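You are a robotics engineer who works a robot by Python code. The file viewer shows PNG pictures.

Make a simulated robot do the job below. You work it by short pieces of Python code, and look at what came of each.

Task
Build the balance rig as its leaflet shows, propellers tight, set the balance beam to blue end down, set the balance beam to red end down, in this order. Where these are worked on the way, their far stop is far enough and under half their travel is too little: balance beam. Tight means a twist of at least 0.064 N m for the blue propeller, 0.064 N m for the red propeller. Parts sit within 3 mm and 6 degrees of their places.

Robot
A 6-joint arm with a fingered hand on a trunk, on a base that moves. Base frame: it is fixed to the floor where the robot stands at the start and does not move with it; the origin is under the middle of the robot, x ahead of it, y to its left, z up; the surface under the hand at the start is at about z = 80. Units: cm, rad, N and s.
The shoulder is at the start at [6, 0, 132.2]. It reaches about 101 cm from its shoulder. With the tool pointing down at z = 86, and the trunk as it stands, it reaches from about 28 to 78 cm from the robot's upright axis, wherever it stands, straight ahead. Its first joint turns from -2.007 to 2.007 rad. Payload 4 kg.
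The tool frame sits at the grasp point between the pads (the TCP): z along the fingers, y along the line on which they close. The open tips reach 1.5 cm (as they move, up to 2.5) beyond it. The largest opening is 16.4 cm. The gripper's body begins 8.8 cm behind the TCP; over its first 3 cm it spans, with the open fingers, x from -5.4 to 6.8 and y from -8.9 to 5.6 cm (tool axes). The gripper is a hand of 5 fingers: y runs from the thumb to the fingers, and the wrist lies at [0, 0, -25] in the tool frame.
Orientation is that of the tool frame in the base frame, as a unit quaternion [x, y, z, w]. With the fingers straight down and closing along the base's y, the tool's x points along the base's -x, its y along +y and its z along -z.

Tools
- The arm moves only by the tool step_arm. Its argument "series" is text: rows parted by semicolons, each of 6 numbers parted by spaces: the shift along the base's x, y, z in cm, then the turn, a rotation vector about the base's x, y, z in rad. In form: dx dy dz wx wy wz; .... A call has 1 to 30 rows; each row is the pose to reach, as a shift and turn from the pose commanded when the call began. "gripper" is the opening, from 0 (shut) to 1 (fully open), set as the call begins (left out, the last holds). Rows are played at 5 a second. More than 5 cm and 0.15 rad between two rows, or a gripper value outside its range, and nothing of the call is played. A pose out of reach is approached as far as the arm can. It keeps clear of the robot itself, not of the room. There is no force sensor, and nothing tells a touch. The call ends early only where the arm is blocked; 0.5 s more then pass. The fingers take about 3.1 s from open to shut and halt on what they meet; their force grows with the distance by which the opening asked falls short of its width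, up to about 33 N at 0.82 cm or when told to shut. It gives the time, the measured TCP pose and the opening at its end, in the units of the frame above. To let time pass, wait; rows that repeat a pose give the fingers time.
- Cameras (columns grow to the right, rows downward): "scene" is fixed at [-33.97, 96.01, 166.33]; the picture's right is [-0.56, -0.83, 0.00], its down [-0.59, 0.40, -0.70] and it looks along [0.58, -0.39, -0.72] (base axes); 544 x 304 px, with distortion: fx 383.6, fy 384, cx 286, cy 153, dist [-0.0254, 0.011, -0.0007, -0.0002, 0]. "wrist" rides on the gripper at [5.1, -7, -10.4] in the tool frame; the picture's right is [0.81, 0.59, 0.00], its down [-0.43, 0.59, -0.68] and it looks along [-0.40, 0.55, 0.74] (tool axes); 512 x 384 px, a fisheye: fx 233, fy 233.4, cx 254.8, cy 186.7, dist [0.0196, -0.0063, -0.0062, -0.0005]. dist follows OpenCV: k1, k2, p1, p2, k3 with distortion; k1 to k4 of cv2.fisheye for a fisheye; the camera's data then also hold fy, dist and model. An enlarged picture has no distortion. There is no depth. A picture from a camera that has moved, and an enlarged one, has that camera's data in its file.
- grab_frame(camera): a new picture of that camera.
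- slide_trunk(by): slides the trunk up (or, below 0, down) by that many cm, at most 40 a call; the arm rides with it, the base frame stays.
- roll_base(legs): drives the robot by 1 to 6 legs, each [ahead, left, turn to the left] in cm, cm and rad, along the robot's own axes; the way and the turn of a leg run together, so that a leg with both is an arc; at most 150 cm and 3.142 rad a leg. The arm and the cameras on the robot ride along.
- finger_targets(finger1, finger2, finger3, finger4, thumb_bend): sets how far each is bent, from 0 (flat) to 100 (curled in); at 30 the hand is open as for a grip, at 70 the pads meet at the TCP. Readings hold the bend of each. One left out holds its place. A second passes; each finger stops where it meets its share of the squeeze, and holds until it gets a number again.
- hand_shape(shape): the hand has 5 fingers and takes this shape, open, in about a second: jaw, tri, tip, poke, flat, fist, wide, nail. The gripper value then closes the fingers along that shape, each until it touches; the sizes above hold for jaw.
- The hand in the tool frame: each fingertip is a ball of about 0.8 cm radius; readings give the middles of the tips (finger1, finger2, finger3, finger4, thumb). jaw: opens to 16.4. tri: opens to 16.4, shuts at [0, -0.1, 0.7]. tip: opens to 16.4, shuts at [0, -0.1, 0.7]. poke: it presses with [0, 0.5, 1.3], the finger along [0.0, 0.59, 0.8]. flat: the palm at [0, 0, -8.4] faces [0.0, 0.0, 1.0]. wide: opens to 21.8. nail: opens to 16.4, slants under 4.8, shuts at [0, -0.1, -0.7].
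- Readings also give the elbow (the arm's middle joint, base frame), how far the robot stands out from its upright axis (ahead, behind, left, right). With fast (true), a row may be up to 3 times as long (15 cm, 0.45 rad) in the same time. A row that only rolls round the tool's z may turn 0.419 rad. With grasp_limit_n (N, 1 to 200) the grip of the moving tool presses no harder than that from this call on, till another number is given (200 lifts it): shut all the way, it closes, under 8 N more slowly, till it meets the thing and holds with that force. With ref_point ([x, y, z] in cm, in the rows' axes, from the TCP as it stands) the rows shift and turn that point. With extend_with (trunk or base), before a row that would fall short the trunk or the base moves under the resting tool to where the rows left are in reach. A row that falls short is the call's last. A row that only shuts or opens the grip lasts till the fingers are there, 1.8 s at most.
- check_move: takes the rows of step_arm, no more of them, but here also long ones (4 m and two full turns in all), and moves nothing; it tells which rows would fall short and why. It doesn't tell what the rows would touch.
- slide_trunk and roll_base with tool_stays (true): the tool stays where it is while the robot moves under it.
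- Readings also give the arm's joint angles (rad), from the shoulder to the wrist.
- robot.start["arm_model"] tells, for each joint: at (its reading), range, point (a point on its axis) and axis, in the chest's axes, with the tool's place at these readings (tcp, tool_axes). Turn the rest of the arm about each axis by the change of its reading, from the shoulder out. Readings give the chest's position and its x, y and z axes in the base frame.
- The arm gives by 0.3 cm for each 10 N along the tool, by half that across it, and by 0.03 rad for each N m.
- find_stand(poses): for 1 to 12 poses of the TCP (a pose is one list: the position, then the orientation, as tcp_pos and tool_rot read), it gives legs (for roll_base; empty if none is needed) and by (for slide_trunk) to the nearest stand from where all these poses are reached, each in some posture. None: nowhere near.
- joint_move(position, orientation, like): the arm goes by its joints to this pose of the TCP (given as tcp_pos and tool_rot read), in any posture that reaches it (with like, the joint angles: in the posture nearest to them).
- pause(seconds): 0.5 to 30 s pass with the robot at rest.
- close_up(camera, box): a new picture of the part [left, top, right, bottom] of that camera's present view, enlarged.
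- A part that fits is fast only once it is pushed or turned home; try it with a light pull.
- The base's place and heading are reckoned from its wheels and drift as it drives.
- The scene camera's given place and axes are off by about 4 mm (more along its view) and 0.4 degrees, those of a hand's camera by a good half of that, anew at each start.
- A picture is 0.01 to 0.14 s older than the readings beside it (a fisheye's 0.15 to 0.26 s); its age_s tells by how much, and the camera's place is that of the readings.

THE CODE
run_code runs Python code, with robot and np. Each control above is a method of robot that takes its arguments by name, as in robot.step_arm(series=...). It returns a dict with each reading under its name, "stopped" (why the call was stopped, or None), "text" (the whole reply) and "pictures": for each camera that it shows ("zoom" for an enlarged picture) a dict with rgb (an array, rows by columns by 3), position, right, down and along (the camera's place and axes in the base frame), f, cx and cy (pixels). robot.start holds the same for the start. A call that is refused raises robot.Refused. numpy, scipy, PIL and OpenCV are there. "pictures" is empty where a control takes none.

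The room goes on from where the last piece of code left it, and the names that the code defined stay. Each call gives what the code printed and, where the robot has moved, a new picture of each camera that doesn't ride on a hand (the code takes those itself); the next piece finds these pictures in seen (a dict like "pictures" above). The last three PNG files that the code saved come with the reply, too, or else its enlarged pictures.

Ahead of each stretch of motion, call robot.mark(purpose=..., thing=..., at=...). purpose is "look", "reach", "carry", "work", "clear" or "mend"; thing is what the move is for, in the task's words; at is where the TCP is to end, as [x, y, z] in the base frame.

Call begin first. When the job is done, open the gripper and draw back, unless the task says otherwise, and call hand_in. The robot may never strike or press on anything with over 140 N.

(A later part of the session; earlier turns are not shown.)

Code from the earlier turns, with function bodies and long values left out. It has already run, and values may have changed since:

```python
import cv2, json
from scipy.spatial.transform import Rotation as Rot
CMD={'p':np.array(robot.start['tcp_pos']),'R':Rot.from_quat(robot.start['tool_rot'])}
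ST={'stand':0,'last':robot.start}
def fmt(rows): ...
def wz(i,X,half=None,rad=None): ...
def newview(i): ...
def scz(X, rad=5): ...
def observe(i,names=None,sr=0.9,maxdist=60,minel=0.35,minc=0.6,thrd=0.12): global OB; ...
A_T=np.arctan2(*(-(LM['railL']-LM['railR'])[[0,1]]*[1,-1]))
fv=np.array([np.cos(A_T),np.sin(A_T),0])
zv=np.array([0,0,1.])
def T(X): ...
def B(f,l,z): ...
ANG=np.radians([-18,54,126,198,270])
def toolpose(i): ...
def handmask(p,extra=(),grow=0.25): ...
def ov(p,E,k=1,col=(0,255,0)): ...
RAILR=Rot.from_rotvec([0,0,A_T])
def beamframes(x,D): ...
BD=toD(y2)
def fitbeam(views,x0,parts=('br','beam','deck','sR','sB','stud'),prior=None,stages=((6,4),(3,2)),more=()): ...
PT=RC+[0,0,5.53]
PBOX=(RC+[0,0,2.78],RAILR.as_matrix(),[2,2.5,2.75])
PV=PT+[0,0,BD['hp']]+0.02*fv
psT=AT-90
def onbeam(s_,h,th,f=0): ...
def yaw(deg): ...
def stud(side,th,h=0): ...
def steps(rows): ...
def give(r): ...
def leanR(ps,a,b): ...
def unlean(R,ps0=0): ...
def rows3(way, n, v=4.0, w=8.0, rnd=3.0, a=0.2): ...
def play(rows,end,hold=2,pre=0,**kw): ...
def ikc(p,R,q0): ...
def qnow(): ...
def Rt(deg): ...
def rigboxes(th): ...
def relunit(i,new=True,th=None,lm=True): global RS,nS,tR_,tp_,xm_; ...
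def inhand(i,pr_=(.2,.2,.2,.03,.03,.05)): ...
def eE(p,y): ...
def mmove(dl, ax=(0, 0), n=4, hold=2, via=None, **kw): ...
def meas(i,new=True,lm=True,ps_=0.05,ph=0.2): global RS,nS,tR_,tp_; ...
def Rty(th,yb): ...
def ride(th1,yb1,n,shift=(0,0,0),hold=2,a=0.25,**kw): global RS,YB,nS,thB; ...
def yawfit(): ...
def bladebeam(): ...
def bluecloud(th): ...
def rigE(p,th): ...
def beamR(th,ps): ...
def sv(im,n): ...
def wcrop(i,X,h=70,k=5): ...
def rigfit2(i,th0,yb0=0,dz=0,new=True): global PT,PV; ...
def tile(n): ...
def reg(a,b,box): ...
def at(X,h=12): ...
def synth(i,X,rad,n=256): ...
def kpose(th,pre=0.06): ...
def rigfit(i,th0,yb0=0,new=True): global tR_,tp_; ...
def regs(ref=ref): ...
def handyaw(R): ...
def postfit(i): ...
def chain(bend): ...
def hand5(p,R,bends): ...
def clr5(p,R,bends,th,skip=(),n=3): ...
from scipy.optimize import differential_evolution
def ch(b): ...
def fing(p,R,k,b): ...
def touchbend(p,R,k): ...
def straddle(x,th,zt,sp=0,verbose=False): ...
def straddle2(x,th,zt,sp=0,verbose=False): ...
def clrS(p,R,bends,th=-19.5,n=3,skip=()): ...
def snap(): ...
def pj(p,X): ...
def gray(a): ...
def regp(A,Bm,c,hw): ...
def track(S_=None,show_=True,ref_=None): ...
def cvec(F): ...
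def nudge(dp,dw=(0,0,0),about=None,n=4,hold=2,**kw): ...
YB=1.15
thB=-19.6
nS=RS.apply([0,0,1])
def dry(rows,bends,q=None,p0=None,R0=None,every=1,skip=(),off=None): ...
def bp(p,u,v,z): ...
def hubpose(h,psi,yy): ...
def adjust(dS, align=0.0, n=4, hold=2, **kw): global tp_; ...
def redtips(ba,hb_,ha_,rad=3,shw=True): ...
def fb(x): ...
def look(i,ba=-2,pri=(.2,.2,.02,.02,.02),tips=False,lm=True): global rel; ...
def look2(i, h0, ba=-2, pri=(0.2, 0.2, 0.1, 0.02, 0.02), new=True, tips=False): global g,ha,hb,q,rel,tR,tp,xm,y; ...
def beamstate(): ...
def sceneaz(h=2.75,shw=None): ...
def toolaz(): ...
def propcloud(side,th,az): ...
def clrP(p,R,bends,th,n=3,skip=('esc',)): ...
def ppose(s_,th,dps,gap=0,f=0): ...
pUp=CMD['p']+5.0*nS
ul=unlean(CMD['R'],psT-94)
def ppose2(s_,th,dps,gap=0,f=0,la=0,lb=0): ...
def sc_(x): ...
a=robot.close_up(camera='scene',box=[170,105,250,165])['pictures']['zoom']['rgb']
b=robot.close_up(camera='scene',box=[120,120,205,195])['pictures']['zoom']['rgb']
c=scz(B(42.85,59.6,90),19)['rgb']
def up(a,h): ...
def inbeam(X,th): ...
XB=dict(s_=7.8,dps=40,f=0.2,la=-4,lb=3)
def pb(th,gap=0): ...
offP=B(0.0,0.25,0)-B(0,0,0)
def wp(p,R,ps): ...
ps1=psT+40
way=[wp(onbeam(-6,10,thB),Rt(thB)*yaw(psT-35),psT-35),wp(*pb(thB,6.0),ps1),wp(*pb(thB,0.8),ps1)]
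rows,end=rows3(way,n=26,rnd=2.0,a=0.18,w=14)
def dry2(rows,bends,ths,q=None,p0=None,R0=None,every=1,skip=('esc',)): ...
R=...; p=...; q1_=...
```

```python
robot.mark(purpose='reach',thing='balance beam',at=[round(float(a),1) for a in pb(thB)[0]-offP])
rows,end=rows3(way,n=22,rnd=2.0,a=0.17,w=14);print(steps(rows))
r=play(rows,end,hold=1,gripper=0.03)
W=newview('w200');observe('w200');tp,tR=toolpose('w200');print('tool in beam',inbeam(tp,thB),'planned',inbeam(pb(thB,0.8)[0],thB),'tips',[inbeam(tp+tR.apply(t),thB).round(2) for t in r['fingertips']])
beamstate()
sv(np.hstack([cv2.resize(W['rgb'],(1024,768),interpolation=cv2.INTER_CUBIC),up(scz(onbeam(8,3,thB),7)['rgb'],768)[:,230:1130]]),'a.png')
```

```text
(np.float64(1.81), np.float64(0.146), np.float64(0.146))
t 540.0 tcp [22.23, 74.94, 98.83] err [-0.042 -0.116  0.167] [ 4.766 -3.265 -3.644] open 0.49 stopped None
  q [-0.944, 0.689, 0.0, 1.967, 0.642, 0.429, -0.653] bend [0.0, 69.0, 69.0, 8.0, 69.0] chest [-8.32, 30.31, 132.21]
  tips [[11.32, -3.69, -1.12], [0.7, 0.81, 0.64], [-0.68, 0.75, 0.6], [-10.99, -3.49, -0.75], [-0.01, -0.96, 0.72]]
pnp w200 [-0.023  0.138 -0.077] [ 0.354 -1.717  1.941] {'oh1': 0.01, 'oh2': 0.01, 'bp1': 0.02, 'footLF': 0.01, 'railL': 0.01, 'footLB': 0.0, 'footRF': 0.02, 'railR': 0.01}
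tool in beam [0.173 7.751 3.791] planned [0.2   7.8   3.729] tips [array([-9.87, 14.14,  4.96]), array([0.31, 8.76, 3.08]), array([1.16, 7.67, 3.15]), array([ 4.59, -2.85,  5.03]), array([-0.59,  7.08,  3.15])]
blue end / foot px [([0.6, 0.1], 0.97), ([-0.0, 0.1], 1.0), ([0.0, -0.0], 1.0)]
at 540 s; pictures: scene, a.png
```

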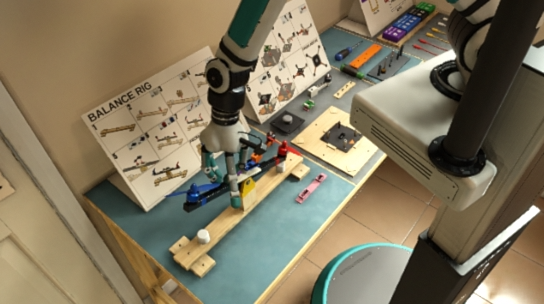

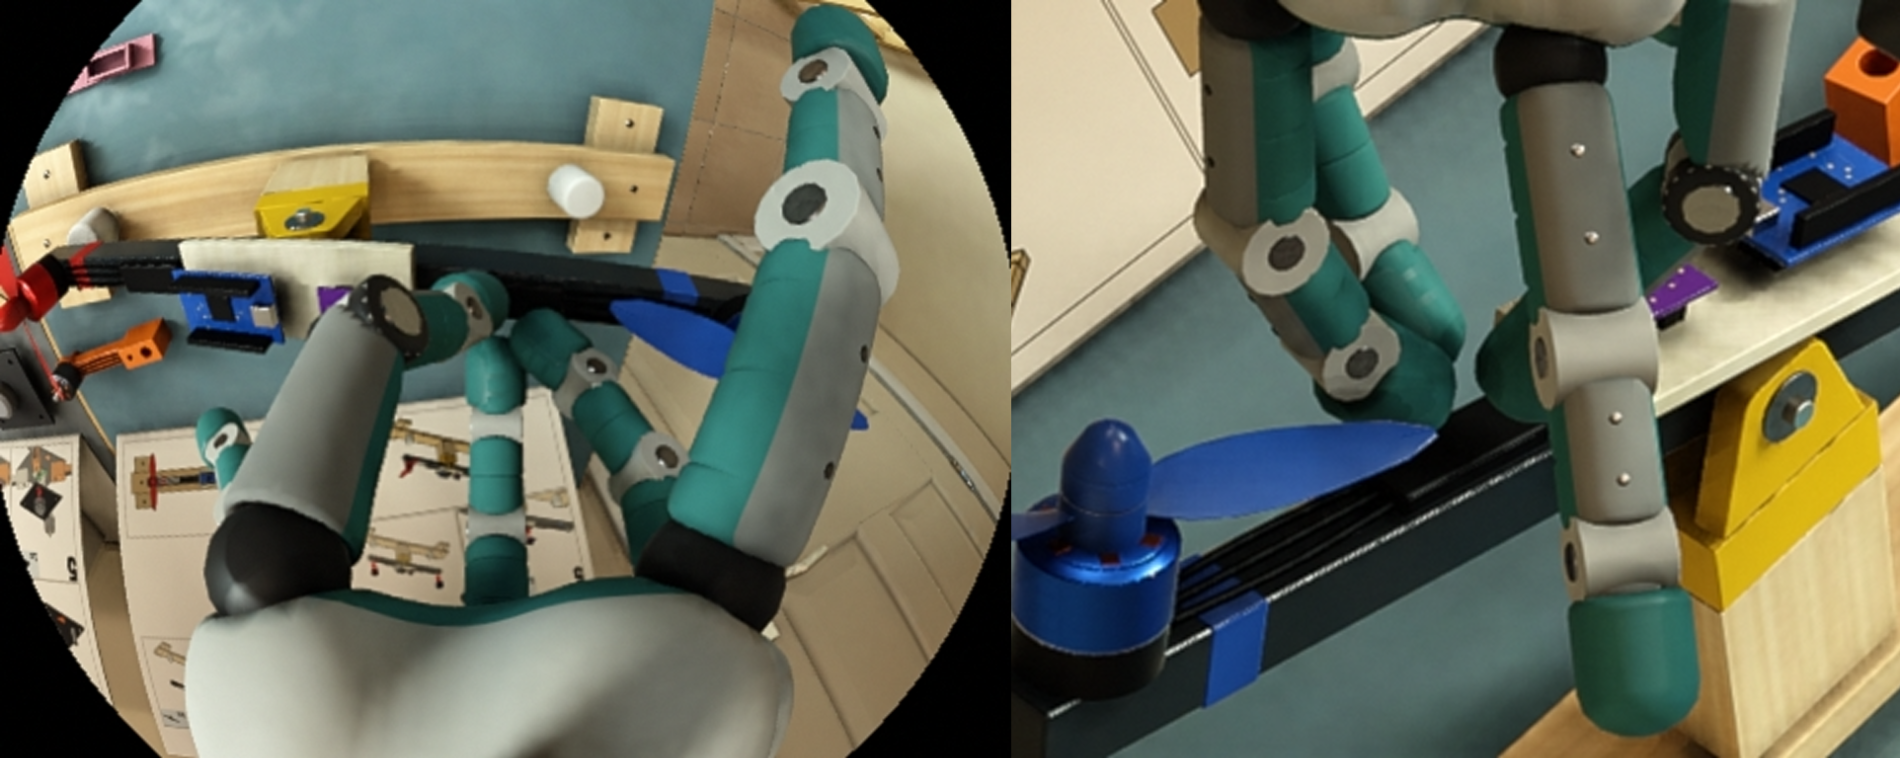

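```python
def arc(pf,th0,th1,gap0,gap1,ps,n=15,lead=3,a=0.25):
    t=np.arange(1,n+1)/n;s=np.where(t<a,t**2/(2*a),np.where(t>1-a,1-a-(1-t)**2/(2*a),t-a/2))/(1-a)
    ths=np.r_[np.full(lead,th0),th0+(th1-th0)*s];gs=np.r_[gap0*np.array([0.8,0.45,0.15])[:lead],np.linspace(0,gap1,n)];rows=[]
    for th,g_ in zip(ths,gs):
        p,R=pf(th,g_);rows.append(np.r_[p-offP-CMD['p'],(R*CMD['R'].inv()).as_rotvec()])
    return np.array(rows),(p-offP,R,unlean(R,ps)[0]),ths
rows,end,ths=arc(pb,thB,19.8,0.8,0.0,ps1)
print(steps(rows))
robot.mark(purpose='work',thing='balance beam',at=[round(float(a),1) for a in end[0]])
r=play(rows,end,hold=2)
thB=19.8;RS=Rt(thB)*RAILR;nS=RS.apply([0,0,1]);print('give',give(r))
W=newview('w201');observe('w201');tp,tR=toolpose('w201')
def beamfit(th0,vid):
    ST['wv']=vid;x0=np.array([*(PT+0.02*fv),0,0,A_T+np.radians(YB),np.radians(th0)]);Rb,P,Rm=beamframes(x0,BD)
    occ=[np.r_[stud(sd,th0,h),1.6] for h in(0.6,1.4,2.2) for sd in(1,-1)]
    Vb=[handmask(scz(P+Rm[:,1]*d_,4),occ,grow=.15) for d_ in (15,-15,0)]
    xb,m2=fitbeam(Vb,x0,parts=('br','beam','deck'),prior=[.03,.03,.03,.001,.001,.02,.1],stages=((14,9),(8,6),(4,2),(2,1.2)),more=[PBOX])
    print('bracket shift',T(xb[:3])-T(x0[:3]),'yaw',np.degrees(xb[5]-A_T),'th',np.degrees(xb[6]))
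    sv(np.hstack([ov(p,m2(p,xb),1.2) for p in Vb]),'c.png');return np.degrees(xb[6])
th_=beamfit(19.8,'w201');print('tips',[inbeam(tp+tR.apply(t),th_).round(2) for t in r['fingertips']])
sv(np.hstack([cv2.resize(W['rgb'],(1024,768),interpolation=cv2.INTER_CUBIC),up(scz(onbeam(13,1,thB),7)['rgb'],768)[:,230:1130]]),'a.png')
```

```text
(np.float64(0.51), np.float64(0.061), np.float64(0.061))
t 544.2 tcp [21.6, 77.19, 92.77] err [0.014 0.008 0.123] [ 8.975 -4.443 -6.438] open 0.49 stopped None
  q [-1.199, 1.084, 0.0, 1.391, -0.25, 1.028, 0.372] bend [0.0, 69.0, 69.0, 8.0, 69.0] chest [-8.57, 30.34, 132.26]
  tips [[11.32, -3.69, -1.12], [0.71, 0.79, 0.7], [-0.65, 0.81, 0.73], [-10.99, -3.49, -0.75], [-0.01, -0.96, 0.72]]
give [ 0.015 -0.038  0.116]
pnp w201 [-0.085 -0.124  0.012] [-1.114 -1.824  0.832] {'footRB': 0.02, 'bp1': 0.02, 'jsB': 0.02, 'bp2': 0.01, 'jsF': 0.02, 'footRF': 0.01, 'jsL': 0.02}
bracket shift [-0.04   0.045  0.103] yaw 1.6736331345458877 th 19.64877771995905
tips [array([-9.72, 14.32,  4.04]), array([0.42, 8.9 , 2.1 ]), array([1.3 , 7.87, 2.1 ]), array([ 4.69, -2.72,  4.14]), array([-0.47,  7.23,  2.23])]
at 544 s; pictures: scene, c.png, a.png
```

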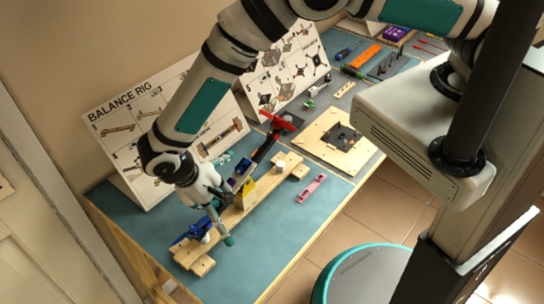

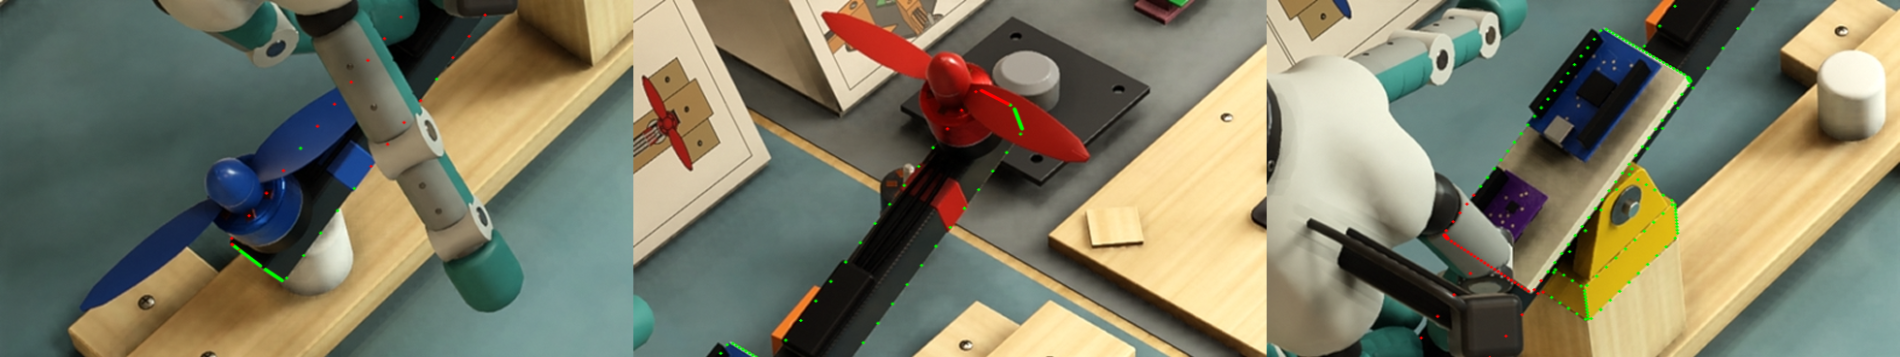

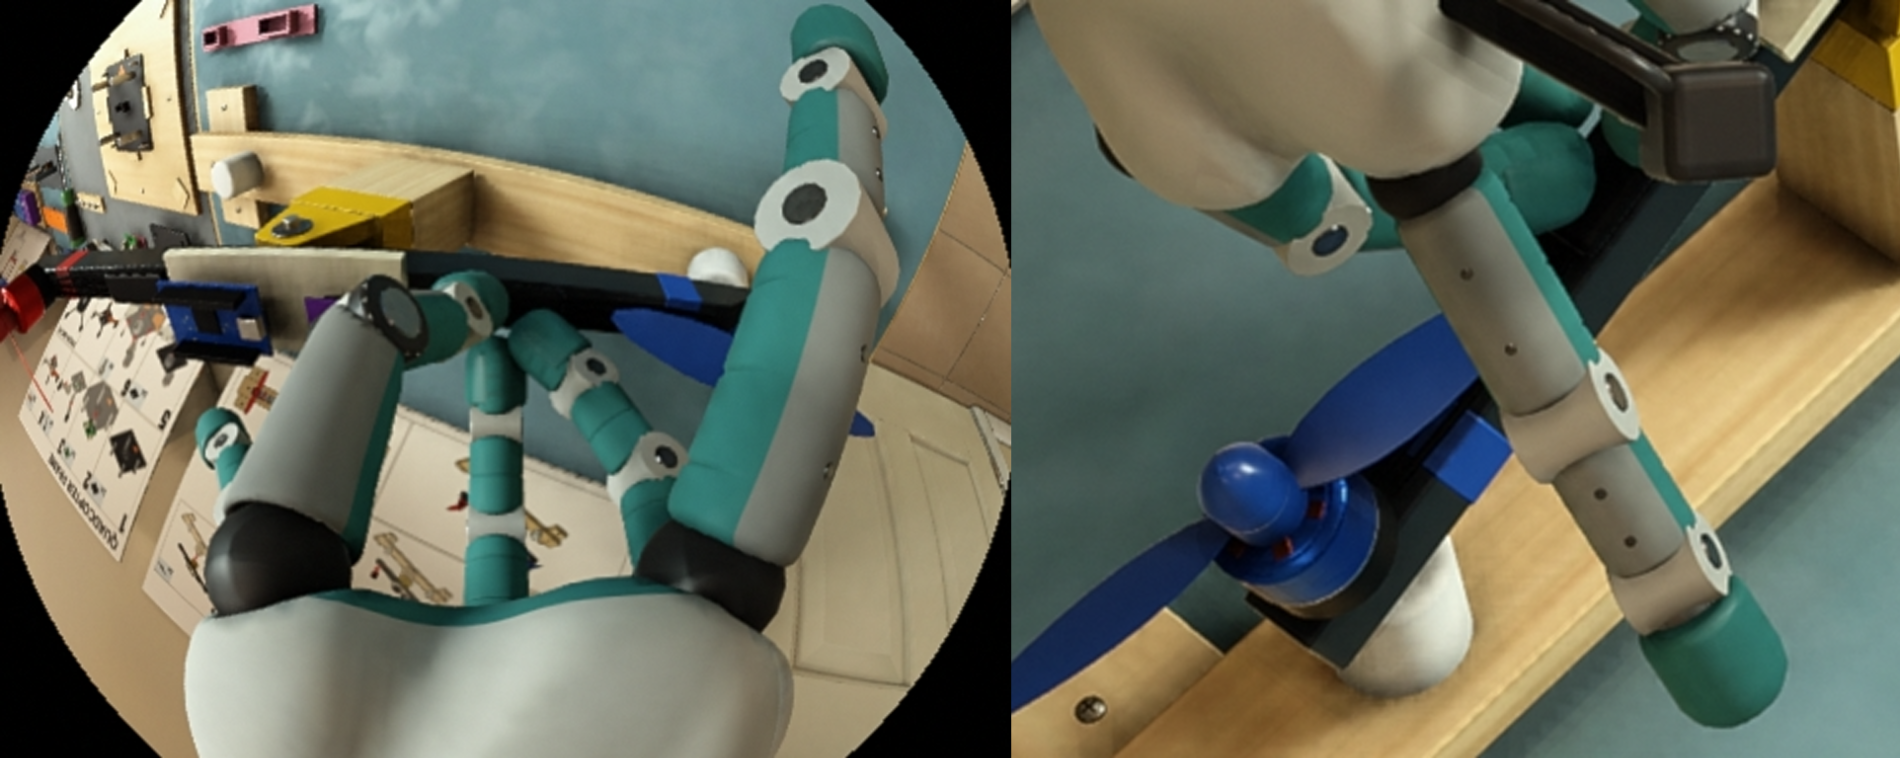

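```python
Xr=stud(-1,thB,4.0);pr0=scz(Xr,2.6);pb0=scz(stud(1,thB,3),2.6)
tp_=tp;r=nudge(-0.22*nS,n=2,hold=3);print('give',give(r))
pr1=scz(Xr,2.6);pb1=scz(stud(1,thB,3),2.6)
print('red end px',regp(gray(pr0['rgb']),gray(pr1['rgb']),pj(pr0,Xr),(40,35)),'per degree',pj(pr0,stud(-1,thB+1,4.0))-pj(pr0,Xr))
print('blue end px',regp(gray(pb0['rgb']),gray(pb1['rgb']),pj(pb0,stud(1,thB,3)),(35,35)),'per degree',pj(pb0,stud(1,thB+1,3))-pj(pb0,stud(1,thB,3)))
ww=wz('w201',B(42.85,74,85.4),rad=4);sv(np.hstack([up(ww['rgb'],600),up(pb1['rgb'],600)]),'a.png')
```

```text
t 545.4 tcp [21.62, 77.14, 92.67] err [0.011 0.029 0.23 ] [13.1   -3.298 -4.561] open 0.46 stopped None
  q [-1.199, 1.082, 0.0, 1.396, -0.25, 1.023, 0.372] bend [0.0, 70.0, 68.0, 8.0, 69.0] chest [-8.61, 30.36, 132.26]
  tips [[11.32, -3.69, -1.12], [0.64, 0.76, 0.66], [-0.87, 0.75, 0.66], [-10.99, -3.49, -0.75], [-0.01, -0.96, 0.72]]
give [ 0.019 -0.055  0.224]
red end px (array([-0.08 ,  0.004]), 0.9997077654646479) per degree [-2.806 -2.21 ]
blue end px (array([-0.144,  0.168]), 0.998737519735533) per degree [2.059 3.592]
at 545 s; pictures: scene, a.png
```

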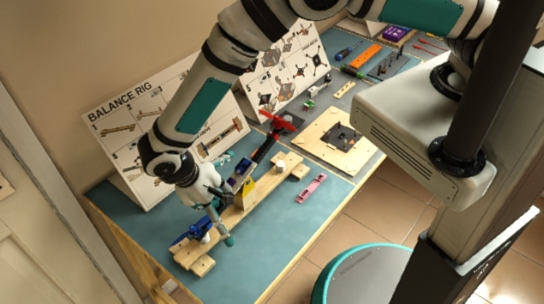

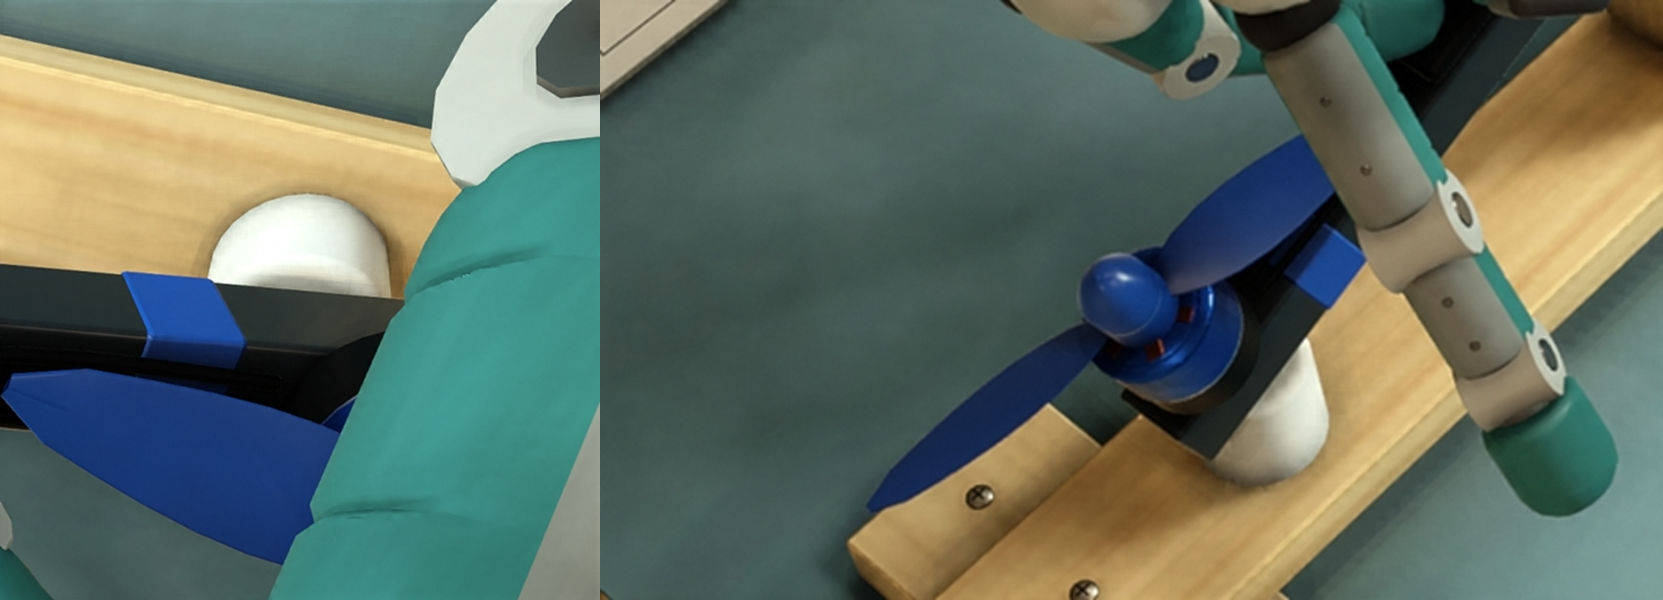

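```python
XR_=dict(s_=-8.4,dps=-43,f=0.05,la=4,lb=0)
def pr_(th,gap=0): return ppose2(XR_['s_'],th,XR_['dps'],gap,XR_['f'],XR_['la'],XR_['lb'])
thB=19.7;RS=Rt(thB)*RAILR;nS=RS.apply([0,0,1]);ps2=psT-43
p,R=pr_(thB);print([inbeam(fing(p,R,k,69)[-1,:3],thB).round(2) for k in range(5)],clrP(p,R,[8,69,69,8,69],thB,4,skip=('esc','beam')))
way=[wp(*pb(thB,6.0),ps1),wp(*pr_(thB,6.0),ps2),wp(*pr_(thB,0.8),ps2)]
rows,end=rows3(way,n=24,rnd=2.0,a=0.2,w=14)
q1_=dry2(rows,[8,69,69,8,69],thB,every=1,skip=('esc','beam'));print(steps(rows),robot.check_move(series=fmt(rows))['text'].split('\n')[0])
for th in(19.7,10,0,-10,-20): p,R=pr_(th);q1_=ikc(p-offP,R,q1_);print(th,T(p).round(1),q1_.round(2),clrP(p,R,[8,69,69,8,69],th,2,skip=('esc','beam')))
```

```text
[array([ 0.48, -7.44,  2.36]), array([ 1.05, -8.48,  2.28]), array([ 0.24, -9.34,  2.22]), array([-0.83, -8.84,  2.26]), array([-0.69, -7.67,  2.34])] [(1.17, 4, 'blu'), (1.64, 4, 'deck'), (2.21, 0, 'blu'), (2.36, 2, 'red')]
0 [0.2 7.8 2.9] [-1.2   1.1   1.37 -0.25  1.04  0.36] [(0.99, 1, 'blue'), (1.11, 4, 'pur')]
1 [0.2 7.8 3.5] [-1.2   1.1   1.37 -0.25  1.05  0.36] [(1.13, 1, 'blue'), (1.22, 4, 'pur')]
2 [0.2 7.8 4.4] [-1.2   1.08  1.37 -0.25  1.07  0.36] [(1.37, 1, 'blue'), (1.6, 4, 'pur')]
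3 [0.2 7.8 5.7] [-1.21  1.06  1.37 -0.24  1.09  0.36] [(1.99, 1, 'blue'), (2.32, 4, 'pur')]
4 [0.2 7.8 7.4] [-1.21  1.04  1.37 -0.23  1.11  0.36] [(2.91, 1, 'blue'), (3.32, 4, 'pur')]
5 [0.2 7.3 8.6] [-1.21  1.01  1.38 -0.23  1.12  0.39] [(3.95, 4, 'pur'), (3.97, 1, 'blue')]
6 [0.2 6.3 8.9] [-1.2   0.97  1.43 -0.24  1.1   0.48] [(3.83, 4, 'pur'), (3.91, 2, 'pur')]
7 [0.2 5.1 8.9] [-1.19  0.94  1.49 -0.24  1.07  0.58] [(3.49, 2, 'pur'), (3.54, 4, 'pur')]
8 [0.2 3.8 8.9] [-1.17  0.9   1.54 -0.25  1.04  0.69] [(3.42, 2, 'pur'), (3.43, 1, 'pur')]
9 [0.2 2.6 8.9] [-1.16  0.87  1.59 -0.25  1.01  0.79] [(3.41, 1, 'pur'), (3.43, 2, 'pur')]
10 [0.1 1.3 8.9] [-1.14  0.83  1.64 -0.26  0.98  0.9 ] [(3.42, 1, 'pur'), (3.5, 2, 'blu')]
11 [0.1 0.1 8.9] [-1.13  0.8   1.69 -0.27  0.95  1.  ] [(3.43, 2, 'blu'), (3.47, 1, 'blu')]
12 [ 0.1 -1.2  8.9] [-1.11  0.77  1.73 -0.27  0.92  1.1 ] [(3.42, 2, 'blu'), (3.43, 1, 'blu')]
13 [ 0.1 -2.4  8.9] [-1.09  0.74  1.78 -0.28  0.9   1.21] [(3.42, 2, 'blu'), (3.43, 1, 'blu')]
14 [ 0.1 -3.7  8.9] [-1.08  0.71  1.82 -0.28  0.87  1.31] [(3.41, 2, 'blu'), (3.44, 1, 'blu')]
15 [ 0.1 -4.9  8.9] [-1.06  0.68  1.86 -0.29  0.85  1.41] [(3.45, 1, 'blu'), (3.47, 4, 'blu')]
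16 [ 0.1 -6.2  8.9] [-1.04  0.65  1.9  -0.29  0.82  1.5 ] [(3.65, 4, 'blu'), (3.77, 1, 'blu')]
17 [ 0.1 -7.4  8.9] [-1.02  0.62  1.93 -0.3   0.8   1.6 ] [(4.05, 4, 'blu'), (4.36, 1, 'blu')]
18 [ 0.1 -8.2  8.2] [-1.    0.61  1.96 -0.31  0.77  1.66] [(3.89, 4, 'blu'), (4.39, 1, 'blu')]
19 [ 0.  -8.4  6.8] [-0.99  0.63  1.97 -0.32  0.74  1.69] [(3.09, 4, 'blu'), (3.77, 1, 'blu')]
20 [ 0.1 -8.4  5.4] [-0.98  0.66  1.97 -0.33  0.71  1.69] [(2.26, 4, 'blu'), (3.23, 4, 'deck')]
21 [ 0.1 -8.4  4.5] [-0.98  0.68  1.97 -0.34  0.69  1.7 ] [(1.7, 4, 'blu'), (2.62, 4, 'deck')]
22 [ 0.  -8.4  3.9] [-0.97  0.69  1.98 -0.35  0.68  1.7 ] [(1.44, 4, 'blu'), (2.26, 4, 'deck')]
23 [ 0.  -8.4  3.7] [-0.97  0.69  1.98 -0.35  0.68  1.71] [(1.38, 4, 'blu'), (2.14, 4, 'deck')]
(np.float64(1.67), np.float64(0.112), np.float64(0.112)) every row is in reach
19.7 [43.  52.7 98.1] [-0.97  0.71  1.98 -0.36  0.66  1.71] [(1.17, 4, 'blu'), (1.64, 4, 'deck')]
10 [43.1 51.9 96.9] [-0.88  0.68  2.07 -0.2   0.47  1.5 ] [(1.17, 4, 'blu'), (1.64, 4, 'deck')]
0 [43.1 51.2 95.5] [-0.78  0.68  2.13  0.21  0.31  1.02] [(1.17, 4, 'blu'), (1.64, 4, 'deck')]
-10 [43.1 50.8 93.9] [-0.67  0.72  2.17  0.95  0.28  0.19] [(1.17, 4, 'blu'), (1.64, 4, 'deck')]
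-20 [43.1 50.7 92.4] [-0.57  0.79  2.17  1.42  0.41 -0.38] [(1.17, 4, 'blu'), (1.64, 4, 'deck')]
at 545 s; pictures: scene
```

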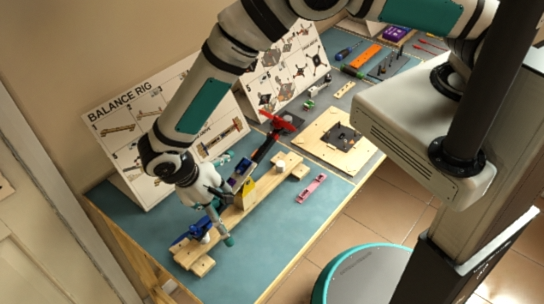

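```python
robot.mark(purpose='reach',thing='balance beam',at=[round(float(a),1) for a in pr_(thB)[0]-offP])
rows,end=rows3(way,n=20,rnd=2.0,a=0.22,w=14);print(steps(rows))
r=play(rows,end,hold=2)
W=newview('w202');observe('w202');tp,tR=toolpose('w202');print('tool in beam',inbeam(tp,thB),'planned',inbeam(pr_(thB,0.8)[0],thB),'tips',[inbeam(tp+tR.apply(t),thB).round(2) for t in r['fingertips']])
pb2=scz(stud(1,19.8,3),2.6);print('blue end px',regp(gray(pb0['rgb']),gray(pb2['rgb']),pj(pb0,stud(1,19.8,3)),(35,35)))
sv(np.hstack([cv2.resize(W['rgb'],(1024,768),interpolation=cv2.INTER_CUBIC),up(pb2['rgb'],768)[:,230:1130]]),'a.png')
```

```text
(np.float64(1.79), np.float64(0.138), np.float64(0.138))
t 550.1 tcp [25.9, 62.86, 98.85] err [-0.143 -0.013 -0.016] [-2.249 -6.987  0.335] open 0.42 stopped None
  q [-0.983, 0.677, 0.0, 1.99, -0.358, 0.675, 1.723] bend [0.0, 68.0, 68.0, 8.0, 69.0] chest [-8.49, 30.17, 132.04]
  tips [[11.32, -3.69, -1.12], [0.69, 0.89, 0.67], [-0.64, 0.82, 0.67], [-10.99, -3.49, -0.75], [-0.01, -0.96, 0.72]]
pnp w202 [ 0.006 -0.021  0.005] [-2.076  0.824  1.909] {'oh1': 0.0, 'oh2': 0.01, 'footRF': 0.0}
tool in beam [-0.087 -8.554  3.629] planned [ 0.05  -8.4    3.718] tips [array([4.92, 2.15, 5.48]), array([ 1.04, -8.61,  2.96]), array([ 0.08, -9.53,  2.89]), array([-10.13, -14.26,   3.97]), array([-0.79, -7.86,  2.95])]
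blue end px (array([-0.279, -0.506]), 0.9675241180140403)
at 550 s; pictures: scene, a.png
```

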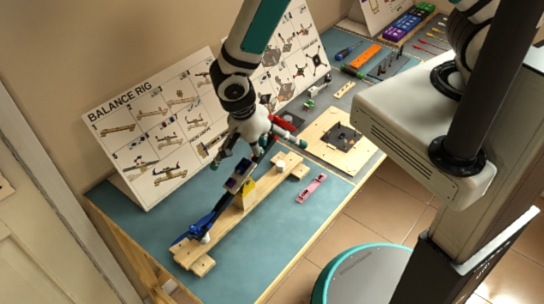

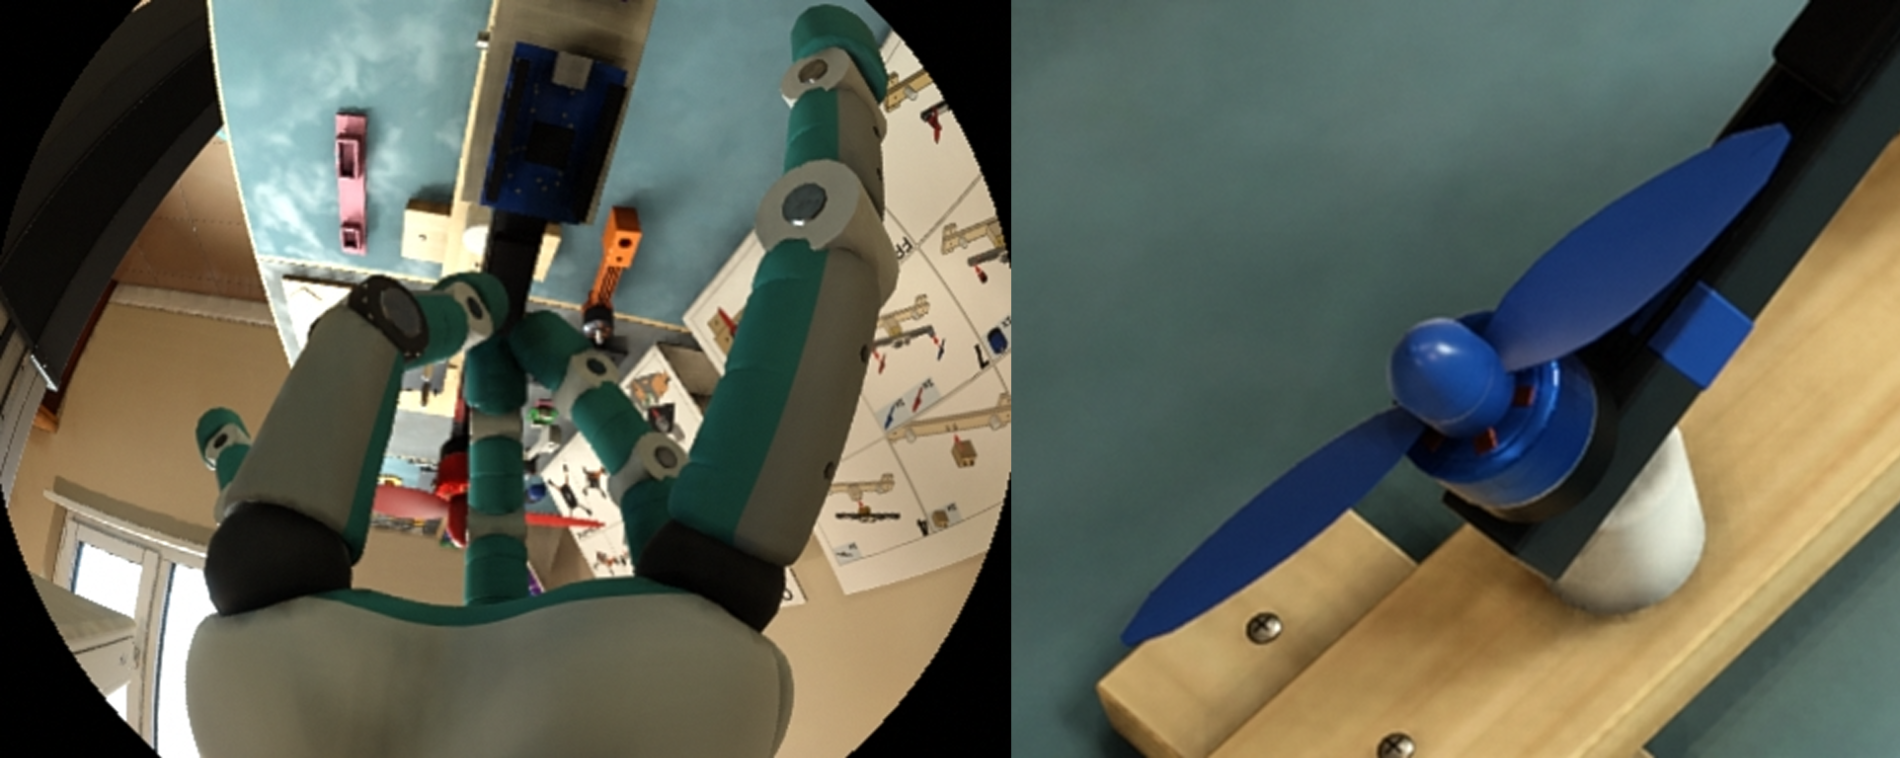

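```python
XR_.update(s_=-8.25,f=0.12)
rows,end,ths=arc(pr_,thB,-19.7,0.8,-0.05,ps2,n=17)
print(steps(rows))
robot.mark(purpose='work',thing='balance beam',at=[round(float(a),1) for a in end[0]])
r=play(rows,end,hold=2)
thB=-19.6;RS=Rt(thB)*RAILR;nS=RS.apply([0,0,1]);print('give',give(r))
W=newview('w203');observe('w203');tp,tR=toolpose('w203');print('tips',[inbeam(tp+tR.apply(t),thB).round(2) for t in r['fingertips']])
beamstate()
sv(np.hstack([cv2.resize(W['rgb'],(1024,768),interpolation=cv2.INTER_CUBIC),up(scz(onbeam(-12,1,thB),7)['rgb'],768)[:,230:1130]]),'a.png')
```

```text
(np.float64(0.47), np.float64(0.054), np.float64(0.054))
t 554.8 tcp [26.83, 60.88, 92.52] err [ 0.083 -0.036  0.067] [-1.764 -3.618 -3.31 ] open 0.39 stopped None
  q [-0.585, 0.775, 0.0, 2.182, 1.426, 0.396, -0.365] bend [0.0, 68.0, 69.0, 8.0, 69.0] chest [-8.46, 29.98, 132.11]
  tips [[11.32, -3.69, -1.12], [0.69, 0.89, 0.67], [-0.75, 0.72, 0.73], [-10.99, -3.49, -0.75], [-0.01, -0.96, 0.72]]
give [ 0.067 -0.034  0.083]
Traceback (most recent call last):
  File "code389", line 7, in <module>
    W=newview('w203');observe('w203');tp,tR=toolpose('w203');print('tips',[inbeam(tp+tR.apply(t),thB).round(2) for t in r['fingertips']])
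                      ~~~~~~~^^^^^^^^
  File "code21", line 30, in observe
    e=pnp(i);bad=[n for n in e if e[n]>0.13]
  File "code21", line 8, in pnp
    s=least_squares(f,CAL['view'].get(i,np.zeros(6)),x_scale='jac');f(s.x);pos,R=pose(i)
  File "code21", line 6, in f
    e=np.array([np.cross(LM[o[1]]-pos,R@o[2])/o[3] for o in obs]);nn=np.linalg.norm(e,axis=1,keepdims=True)
                                                                     ~~~~~~~~~~~~~~^^^^^^^^^^^^^^^^^^^^^^^^
numpy.exceptions.AxisError: axis 1 is out of bounds for array of dimension 1
at 555 s; pictures: scene, 3159_zoom.png, 3160_zoom.png, 3161_zoom.png
```

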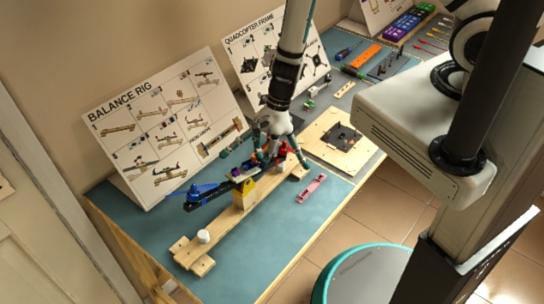

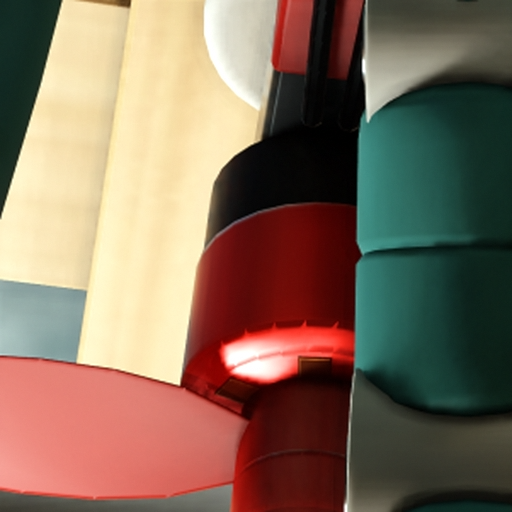

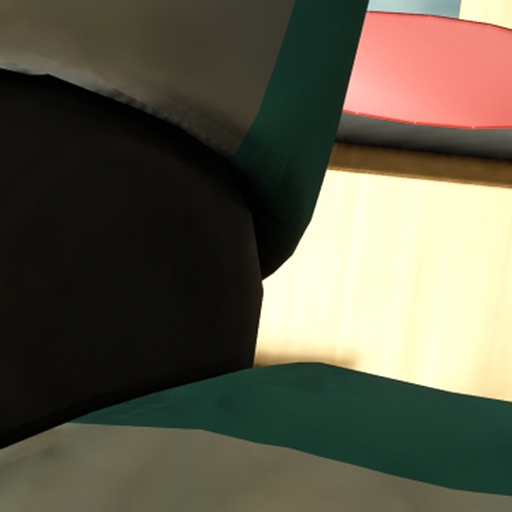

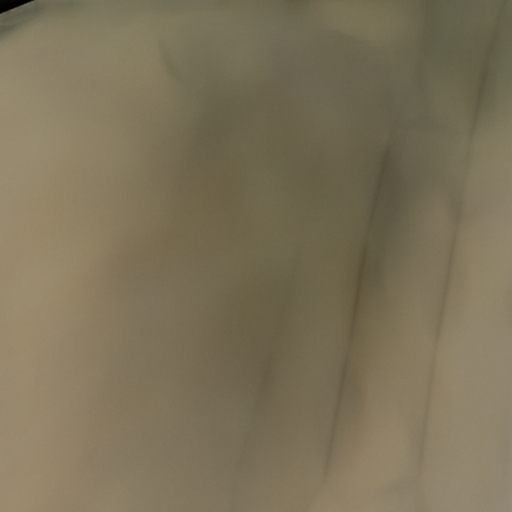

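```python
beamstate()
sv(np.hstack([cv2.resize(W['rgb'],(1024,768),interpolation=cv2.INTER_CUBIC),up(scz(onbeam(-12,1,thB),7)['rgb'],768)[:,230:1130]]),'a.png')
```

```text
blue end / foot px [([0.4, -0.6], 1.0), ([0.2, -0.5], 1.0), ([0.0, -0.0], 1.0)]
at 555 s; pictures: a.png
```

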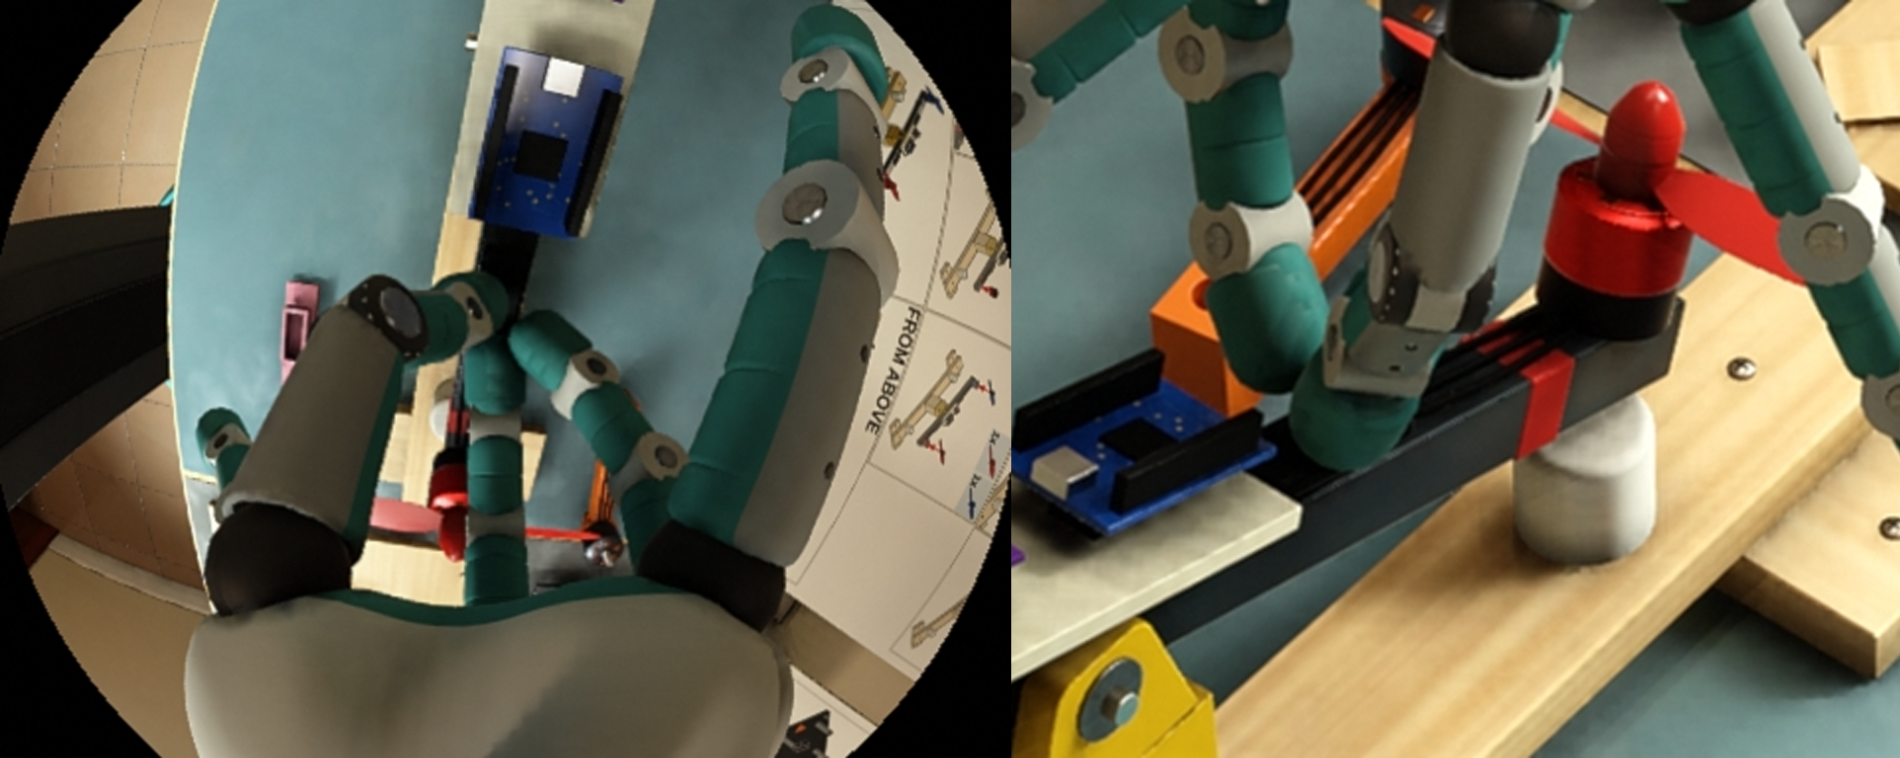

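```python
pEnd=B(34,51,112)
robot.mark(purpose='clear',thing='balance beam',at=[round(float(a),1) for a in pEnd])
rows,end=rows3([wp(*pr_(thB,6.5),ps2)],n=7,a=0.4);print(steps(rows))
r=play(rows,end,hold=0)
beamstate()
rows,end=rows3([(CMD['p']+4*zv,ps2,18,0),(pEnd,ps2,5,0)],n=14,a=0.3,rnd=3.0)
q1_=dry2(rows,[0,30,30,0,30],thB,every=3);print(steps(rows))
r=play(rows,end,hold=2,gripper=1.0)
beamstate();print(sceneaz(),r['opening'])
sv(up(scz(B(42.85,59.6,90),22)['rgb'],900),'b.png')
```

```text
(np.float64(1.56), np.float64(0.0), np.float64(0.0))
t 556.5 tcp [27.5, 58.89, 98.71] err [0.078 0.065 0.072] [ 0.948 -4.737 -3.703] open 0.41 stopped None
  q [-0.531, 0.592, 0.0, 2.262, 1.157, 0.438, -0.129] bend [0.0, 68.0, 68.0, 8.0, 69.0] chest [-8.46, 30.0, 132.11]
  tips [[11.32, -3.69, -1.12], [0.69, 0.89, 0.67], [-0.72, 0.92, 0.72], [-10.99, -3.49, -0.75], [-0.01, -0.96, 0.72]]
blue end / foot px [([0.3, -0.0], 1.0), ([-0.0, 0.0], 1.0), ([0.0, 0.0], 1.0)]
0 [ 0.1 -8.2  9.6] [-0.54  0.59  2.25  1.12  0.44 -0.09] [(2.3, 2, 'red'), (6.5, 4, 'blu')]
3 [-0.2 -7.1 12.4] [-0.59  0.49  2.28  0.87  0.42  0.23] [(5.43, 2, 'red'), (8.46, 4, 'blu')]
6 [-3.1 -4.9 16. ] [-0.69  0.32  2.35  0.53  0.44  0.67] [(10.13, 2, 'red'), (11.19, 0, 'pur')]
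9 [-6.7 -2.6 19.1] [-0.82  0.17  2.4   0.26  0.51  1.06] [(13.15, 0, 'blue'), (13.73, 0, 'pur')]
12 [-8.9 -1.3 21. ] [-0.9   0.09  2.42  0.13  0.59  1.25] [(14.36, 0, 'blue'), (15.56, 0, 'pur')]
13 [-9.  -1.2 21.1] [-0.9   0.09  2.42  0.13  0.59  1.26] [(14.45, 0, 'blue'), (15.69, 0, 'pur')]
(np.float64(1.77), np.float64(0.036), np.float64(0.036))
t 559.9 tcp [17.91, 58.7, 111.93] err [ 0.023  0.074 -0.07 ] [ 1.859 -7.057 -5.9  ] open 16.29 stopped None
  q [-0.906, 0.072, 0.0, 2.431, 0.124, 0.585, 1.264] bend [0.0, 30.0, 30.0, 8.0, 30.0] chest [-8.53, 30.12, 132.16]
  tips [[11.32, -3.69, -1.12], [5.29, 7.35, 0.55], [-5.36, 7.31, 0.63], [-10.99, -3.49, -0.75], [-0.06, -8.98, 0.61]]
blue end / foot px [([0.4, -0.0], 0.99), ([-0.0, 0.1], 0.99), ([-0.0, 0.0], 1.0)]
(178.8, 4.3) 16.29
at 560 s; pictures: scene, b.png
```

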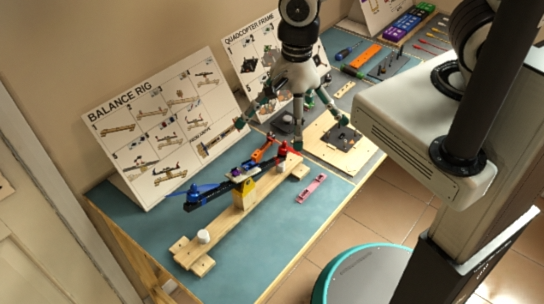

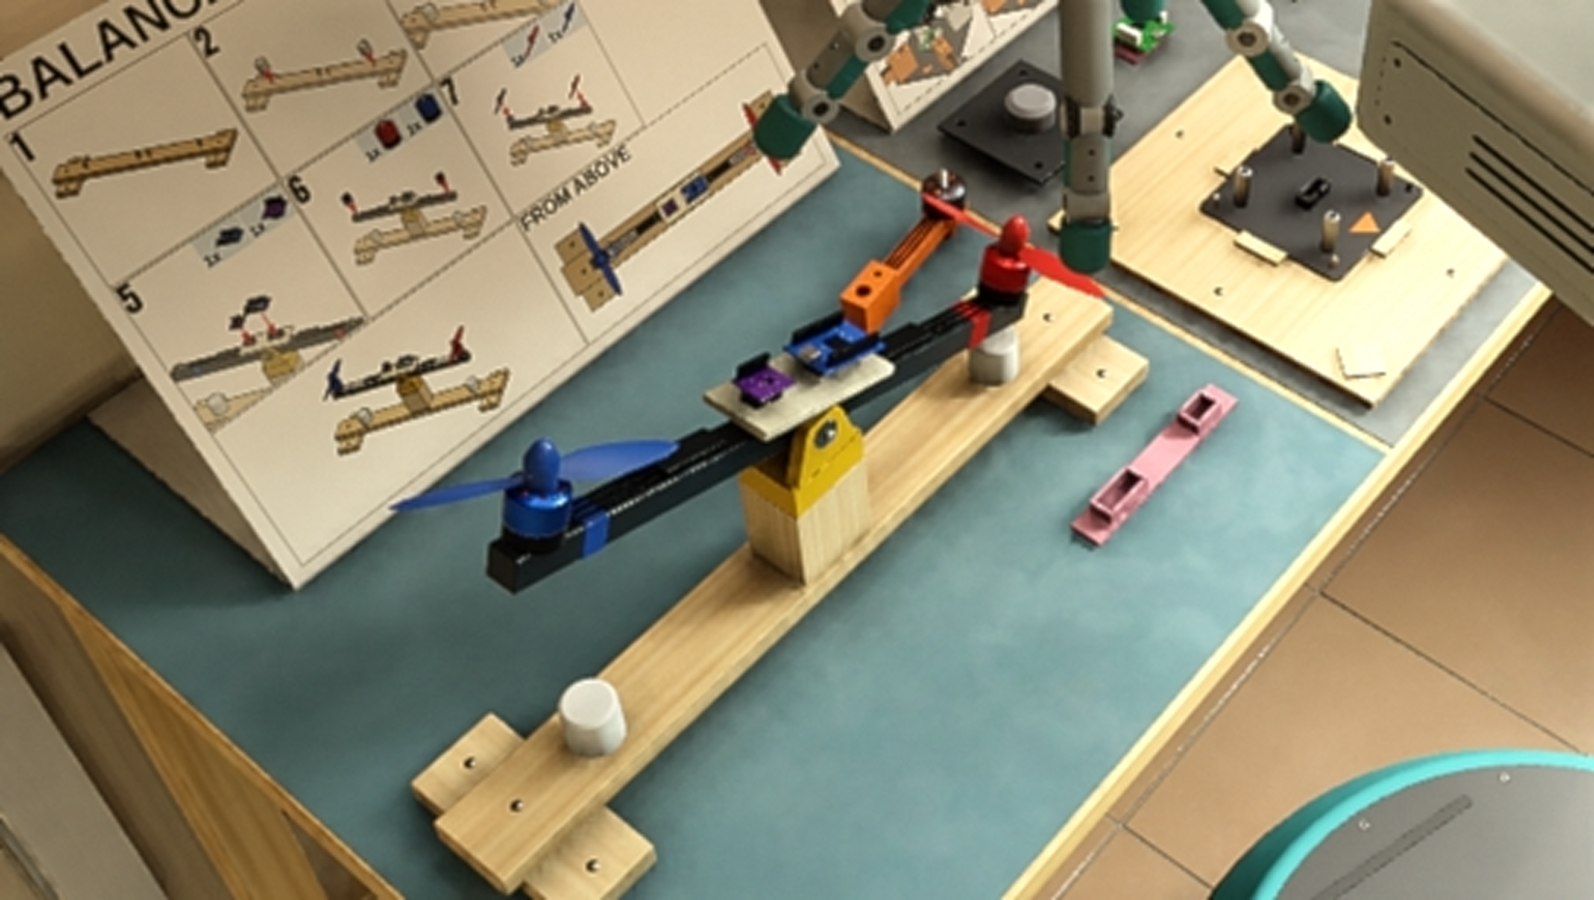

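```python
tiles=[]
for X in (stud(1,thB,2),onbeam(0,2.5,thB),stud(-1,thB,1),B(42,59.6,86.5),B(42.85,74.6,84)):
    z_=scz(X,2.6)['rgb'];tiles.append(up(np.clip(255*(z_/255.)**0.8,0,255).astype(np.uint8),480)[:,185:665])
W=robot.grab_frame(camera='wrist')['pictures']['wrist'];tiles.append(cv2.resize(W['rgb'][:,64:448],(480,480)))
sv(np.vstack([np.hstack(tiles[:3]),np.hstack(tiles[3:])]),'a.png')
s0=robot.start['pictures']['scene']['rgb'];s1=robot.grab_frame(camera='scene')['pictures']['scene']['rgb']
sv(np.vstack([cv2.resize(s,None,fx=2.4,fy=2.4,interpolation=cv2.INTER_CUBIC) for s in(s0,s1)]),'b.png')
```

```text
at 560 s; pictures: a.png, b.png
```

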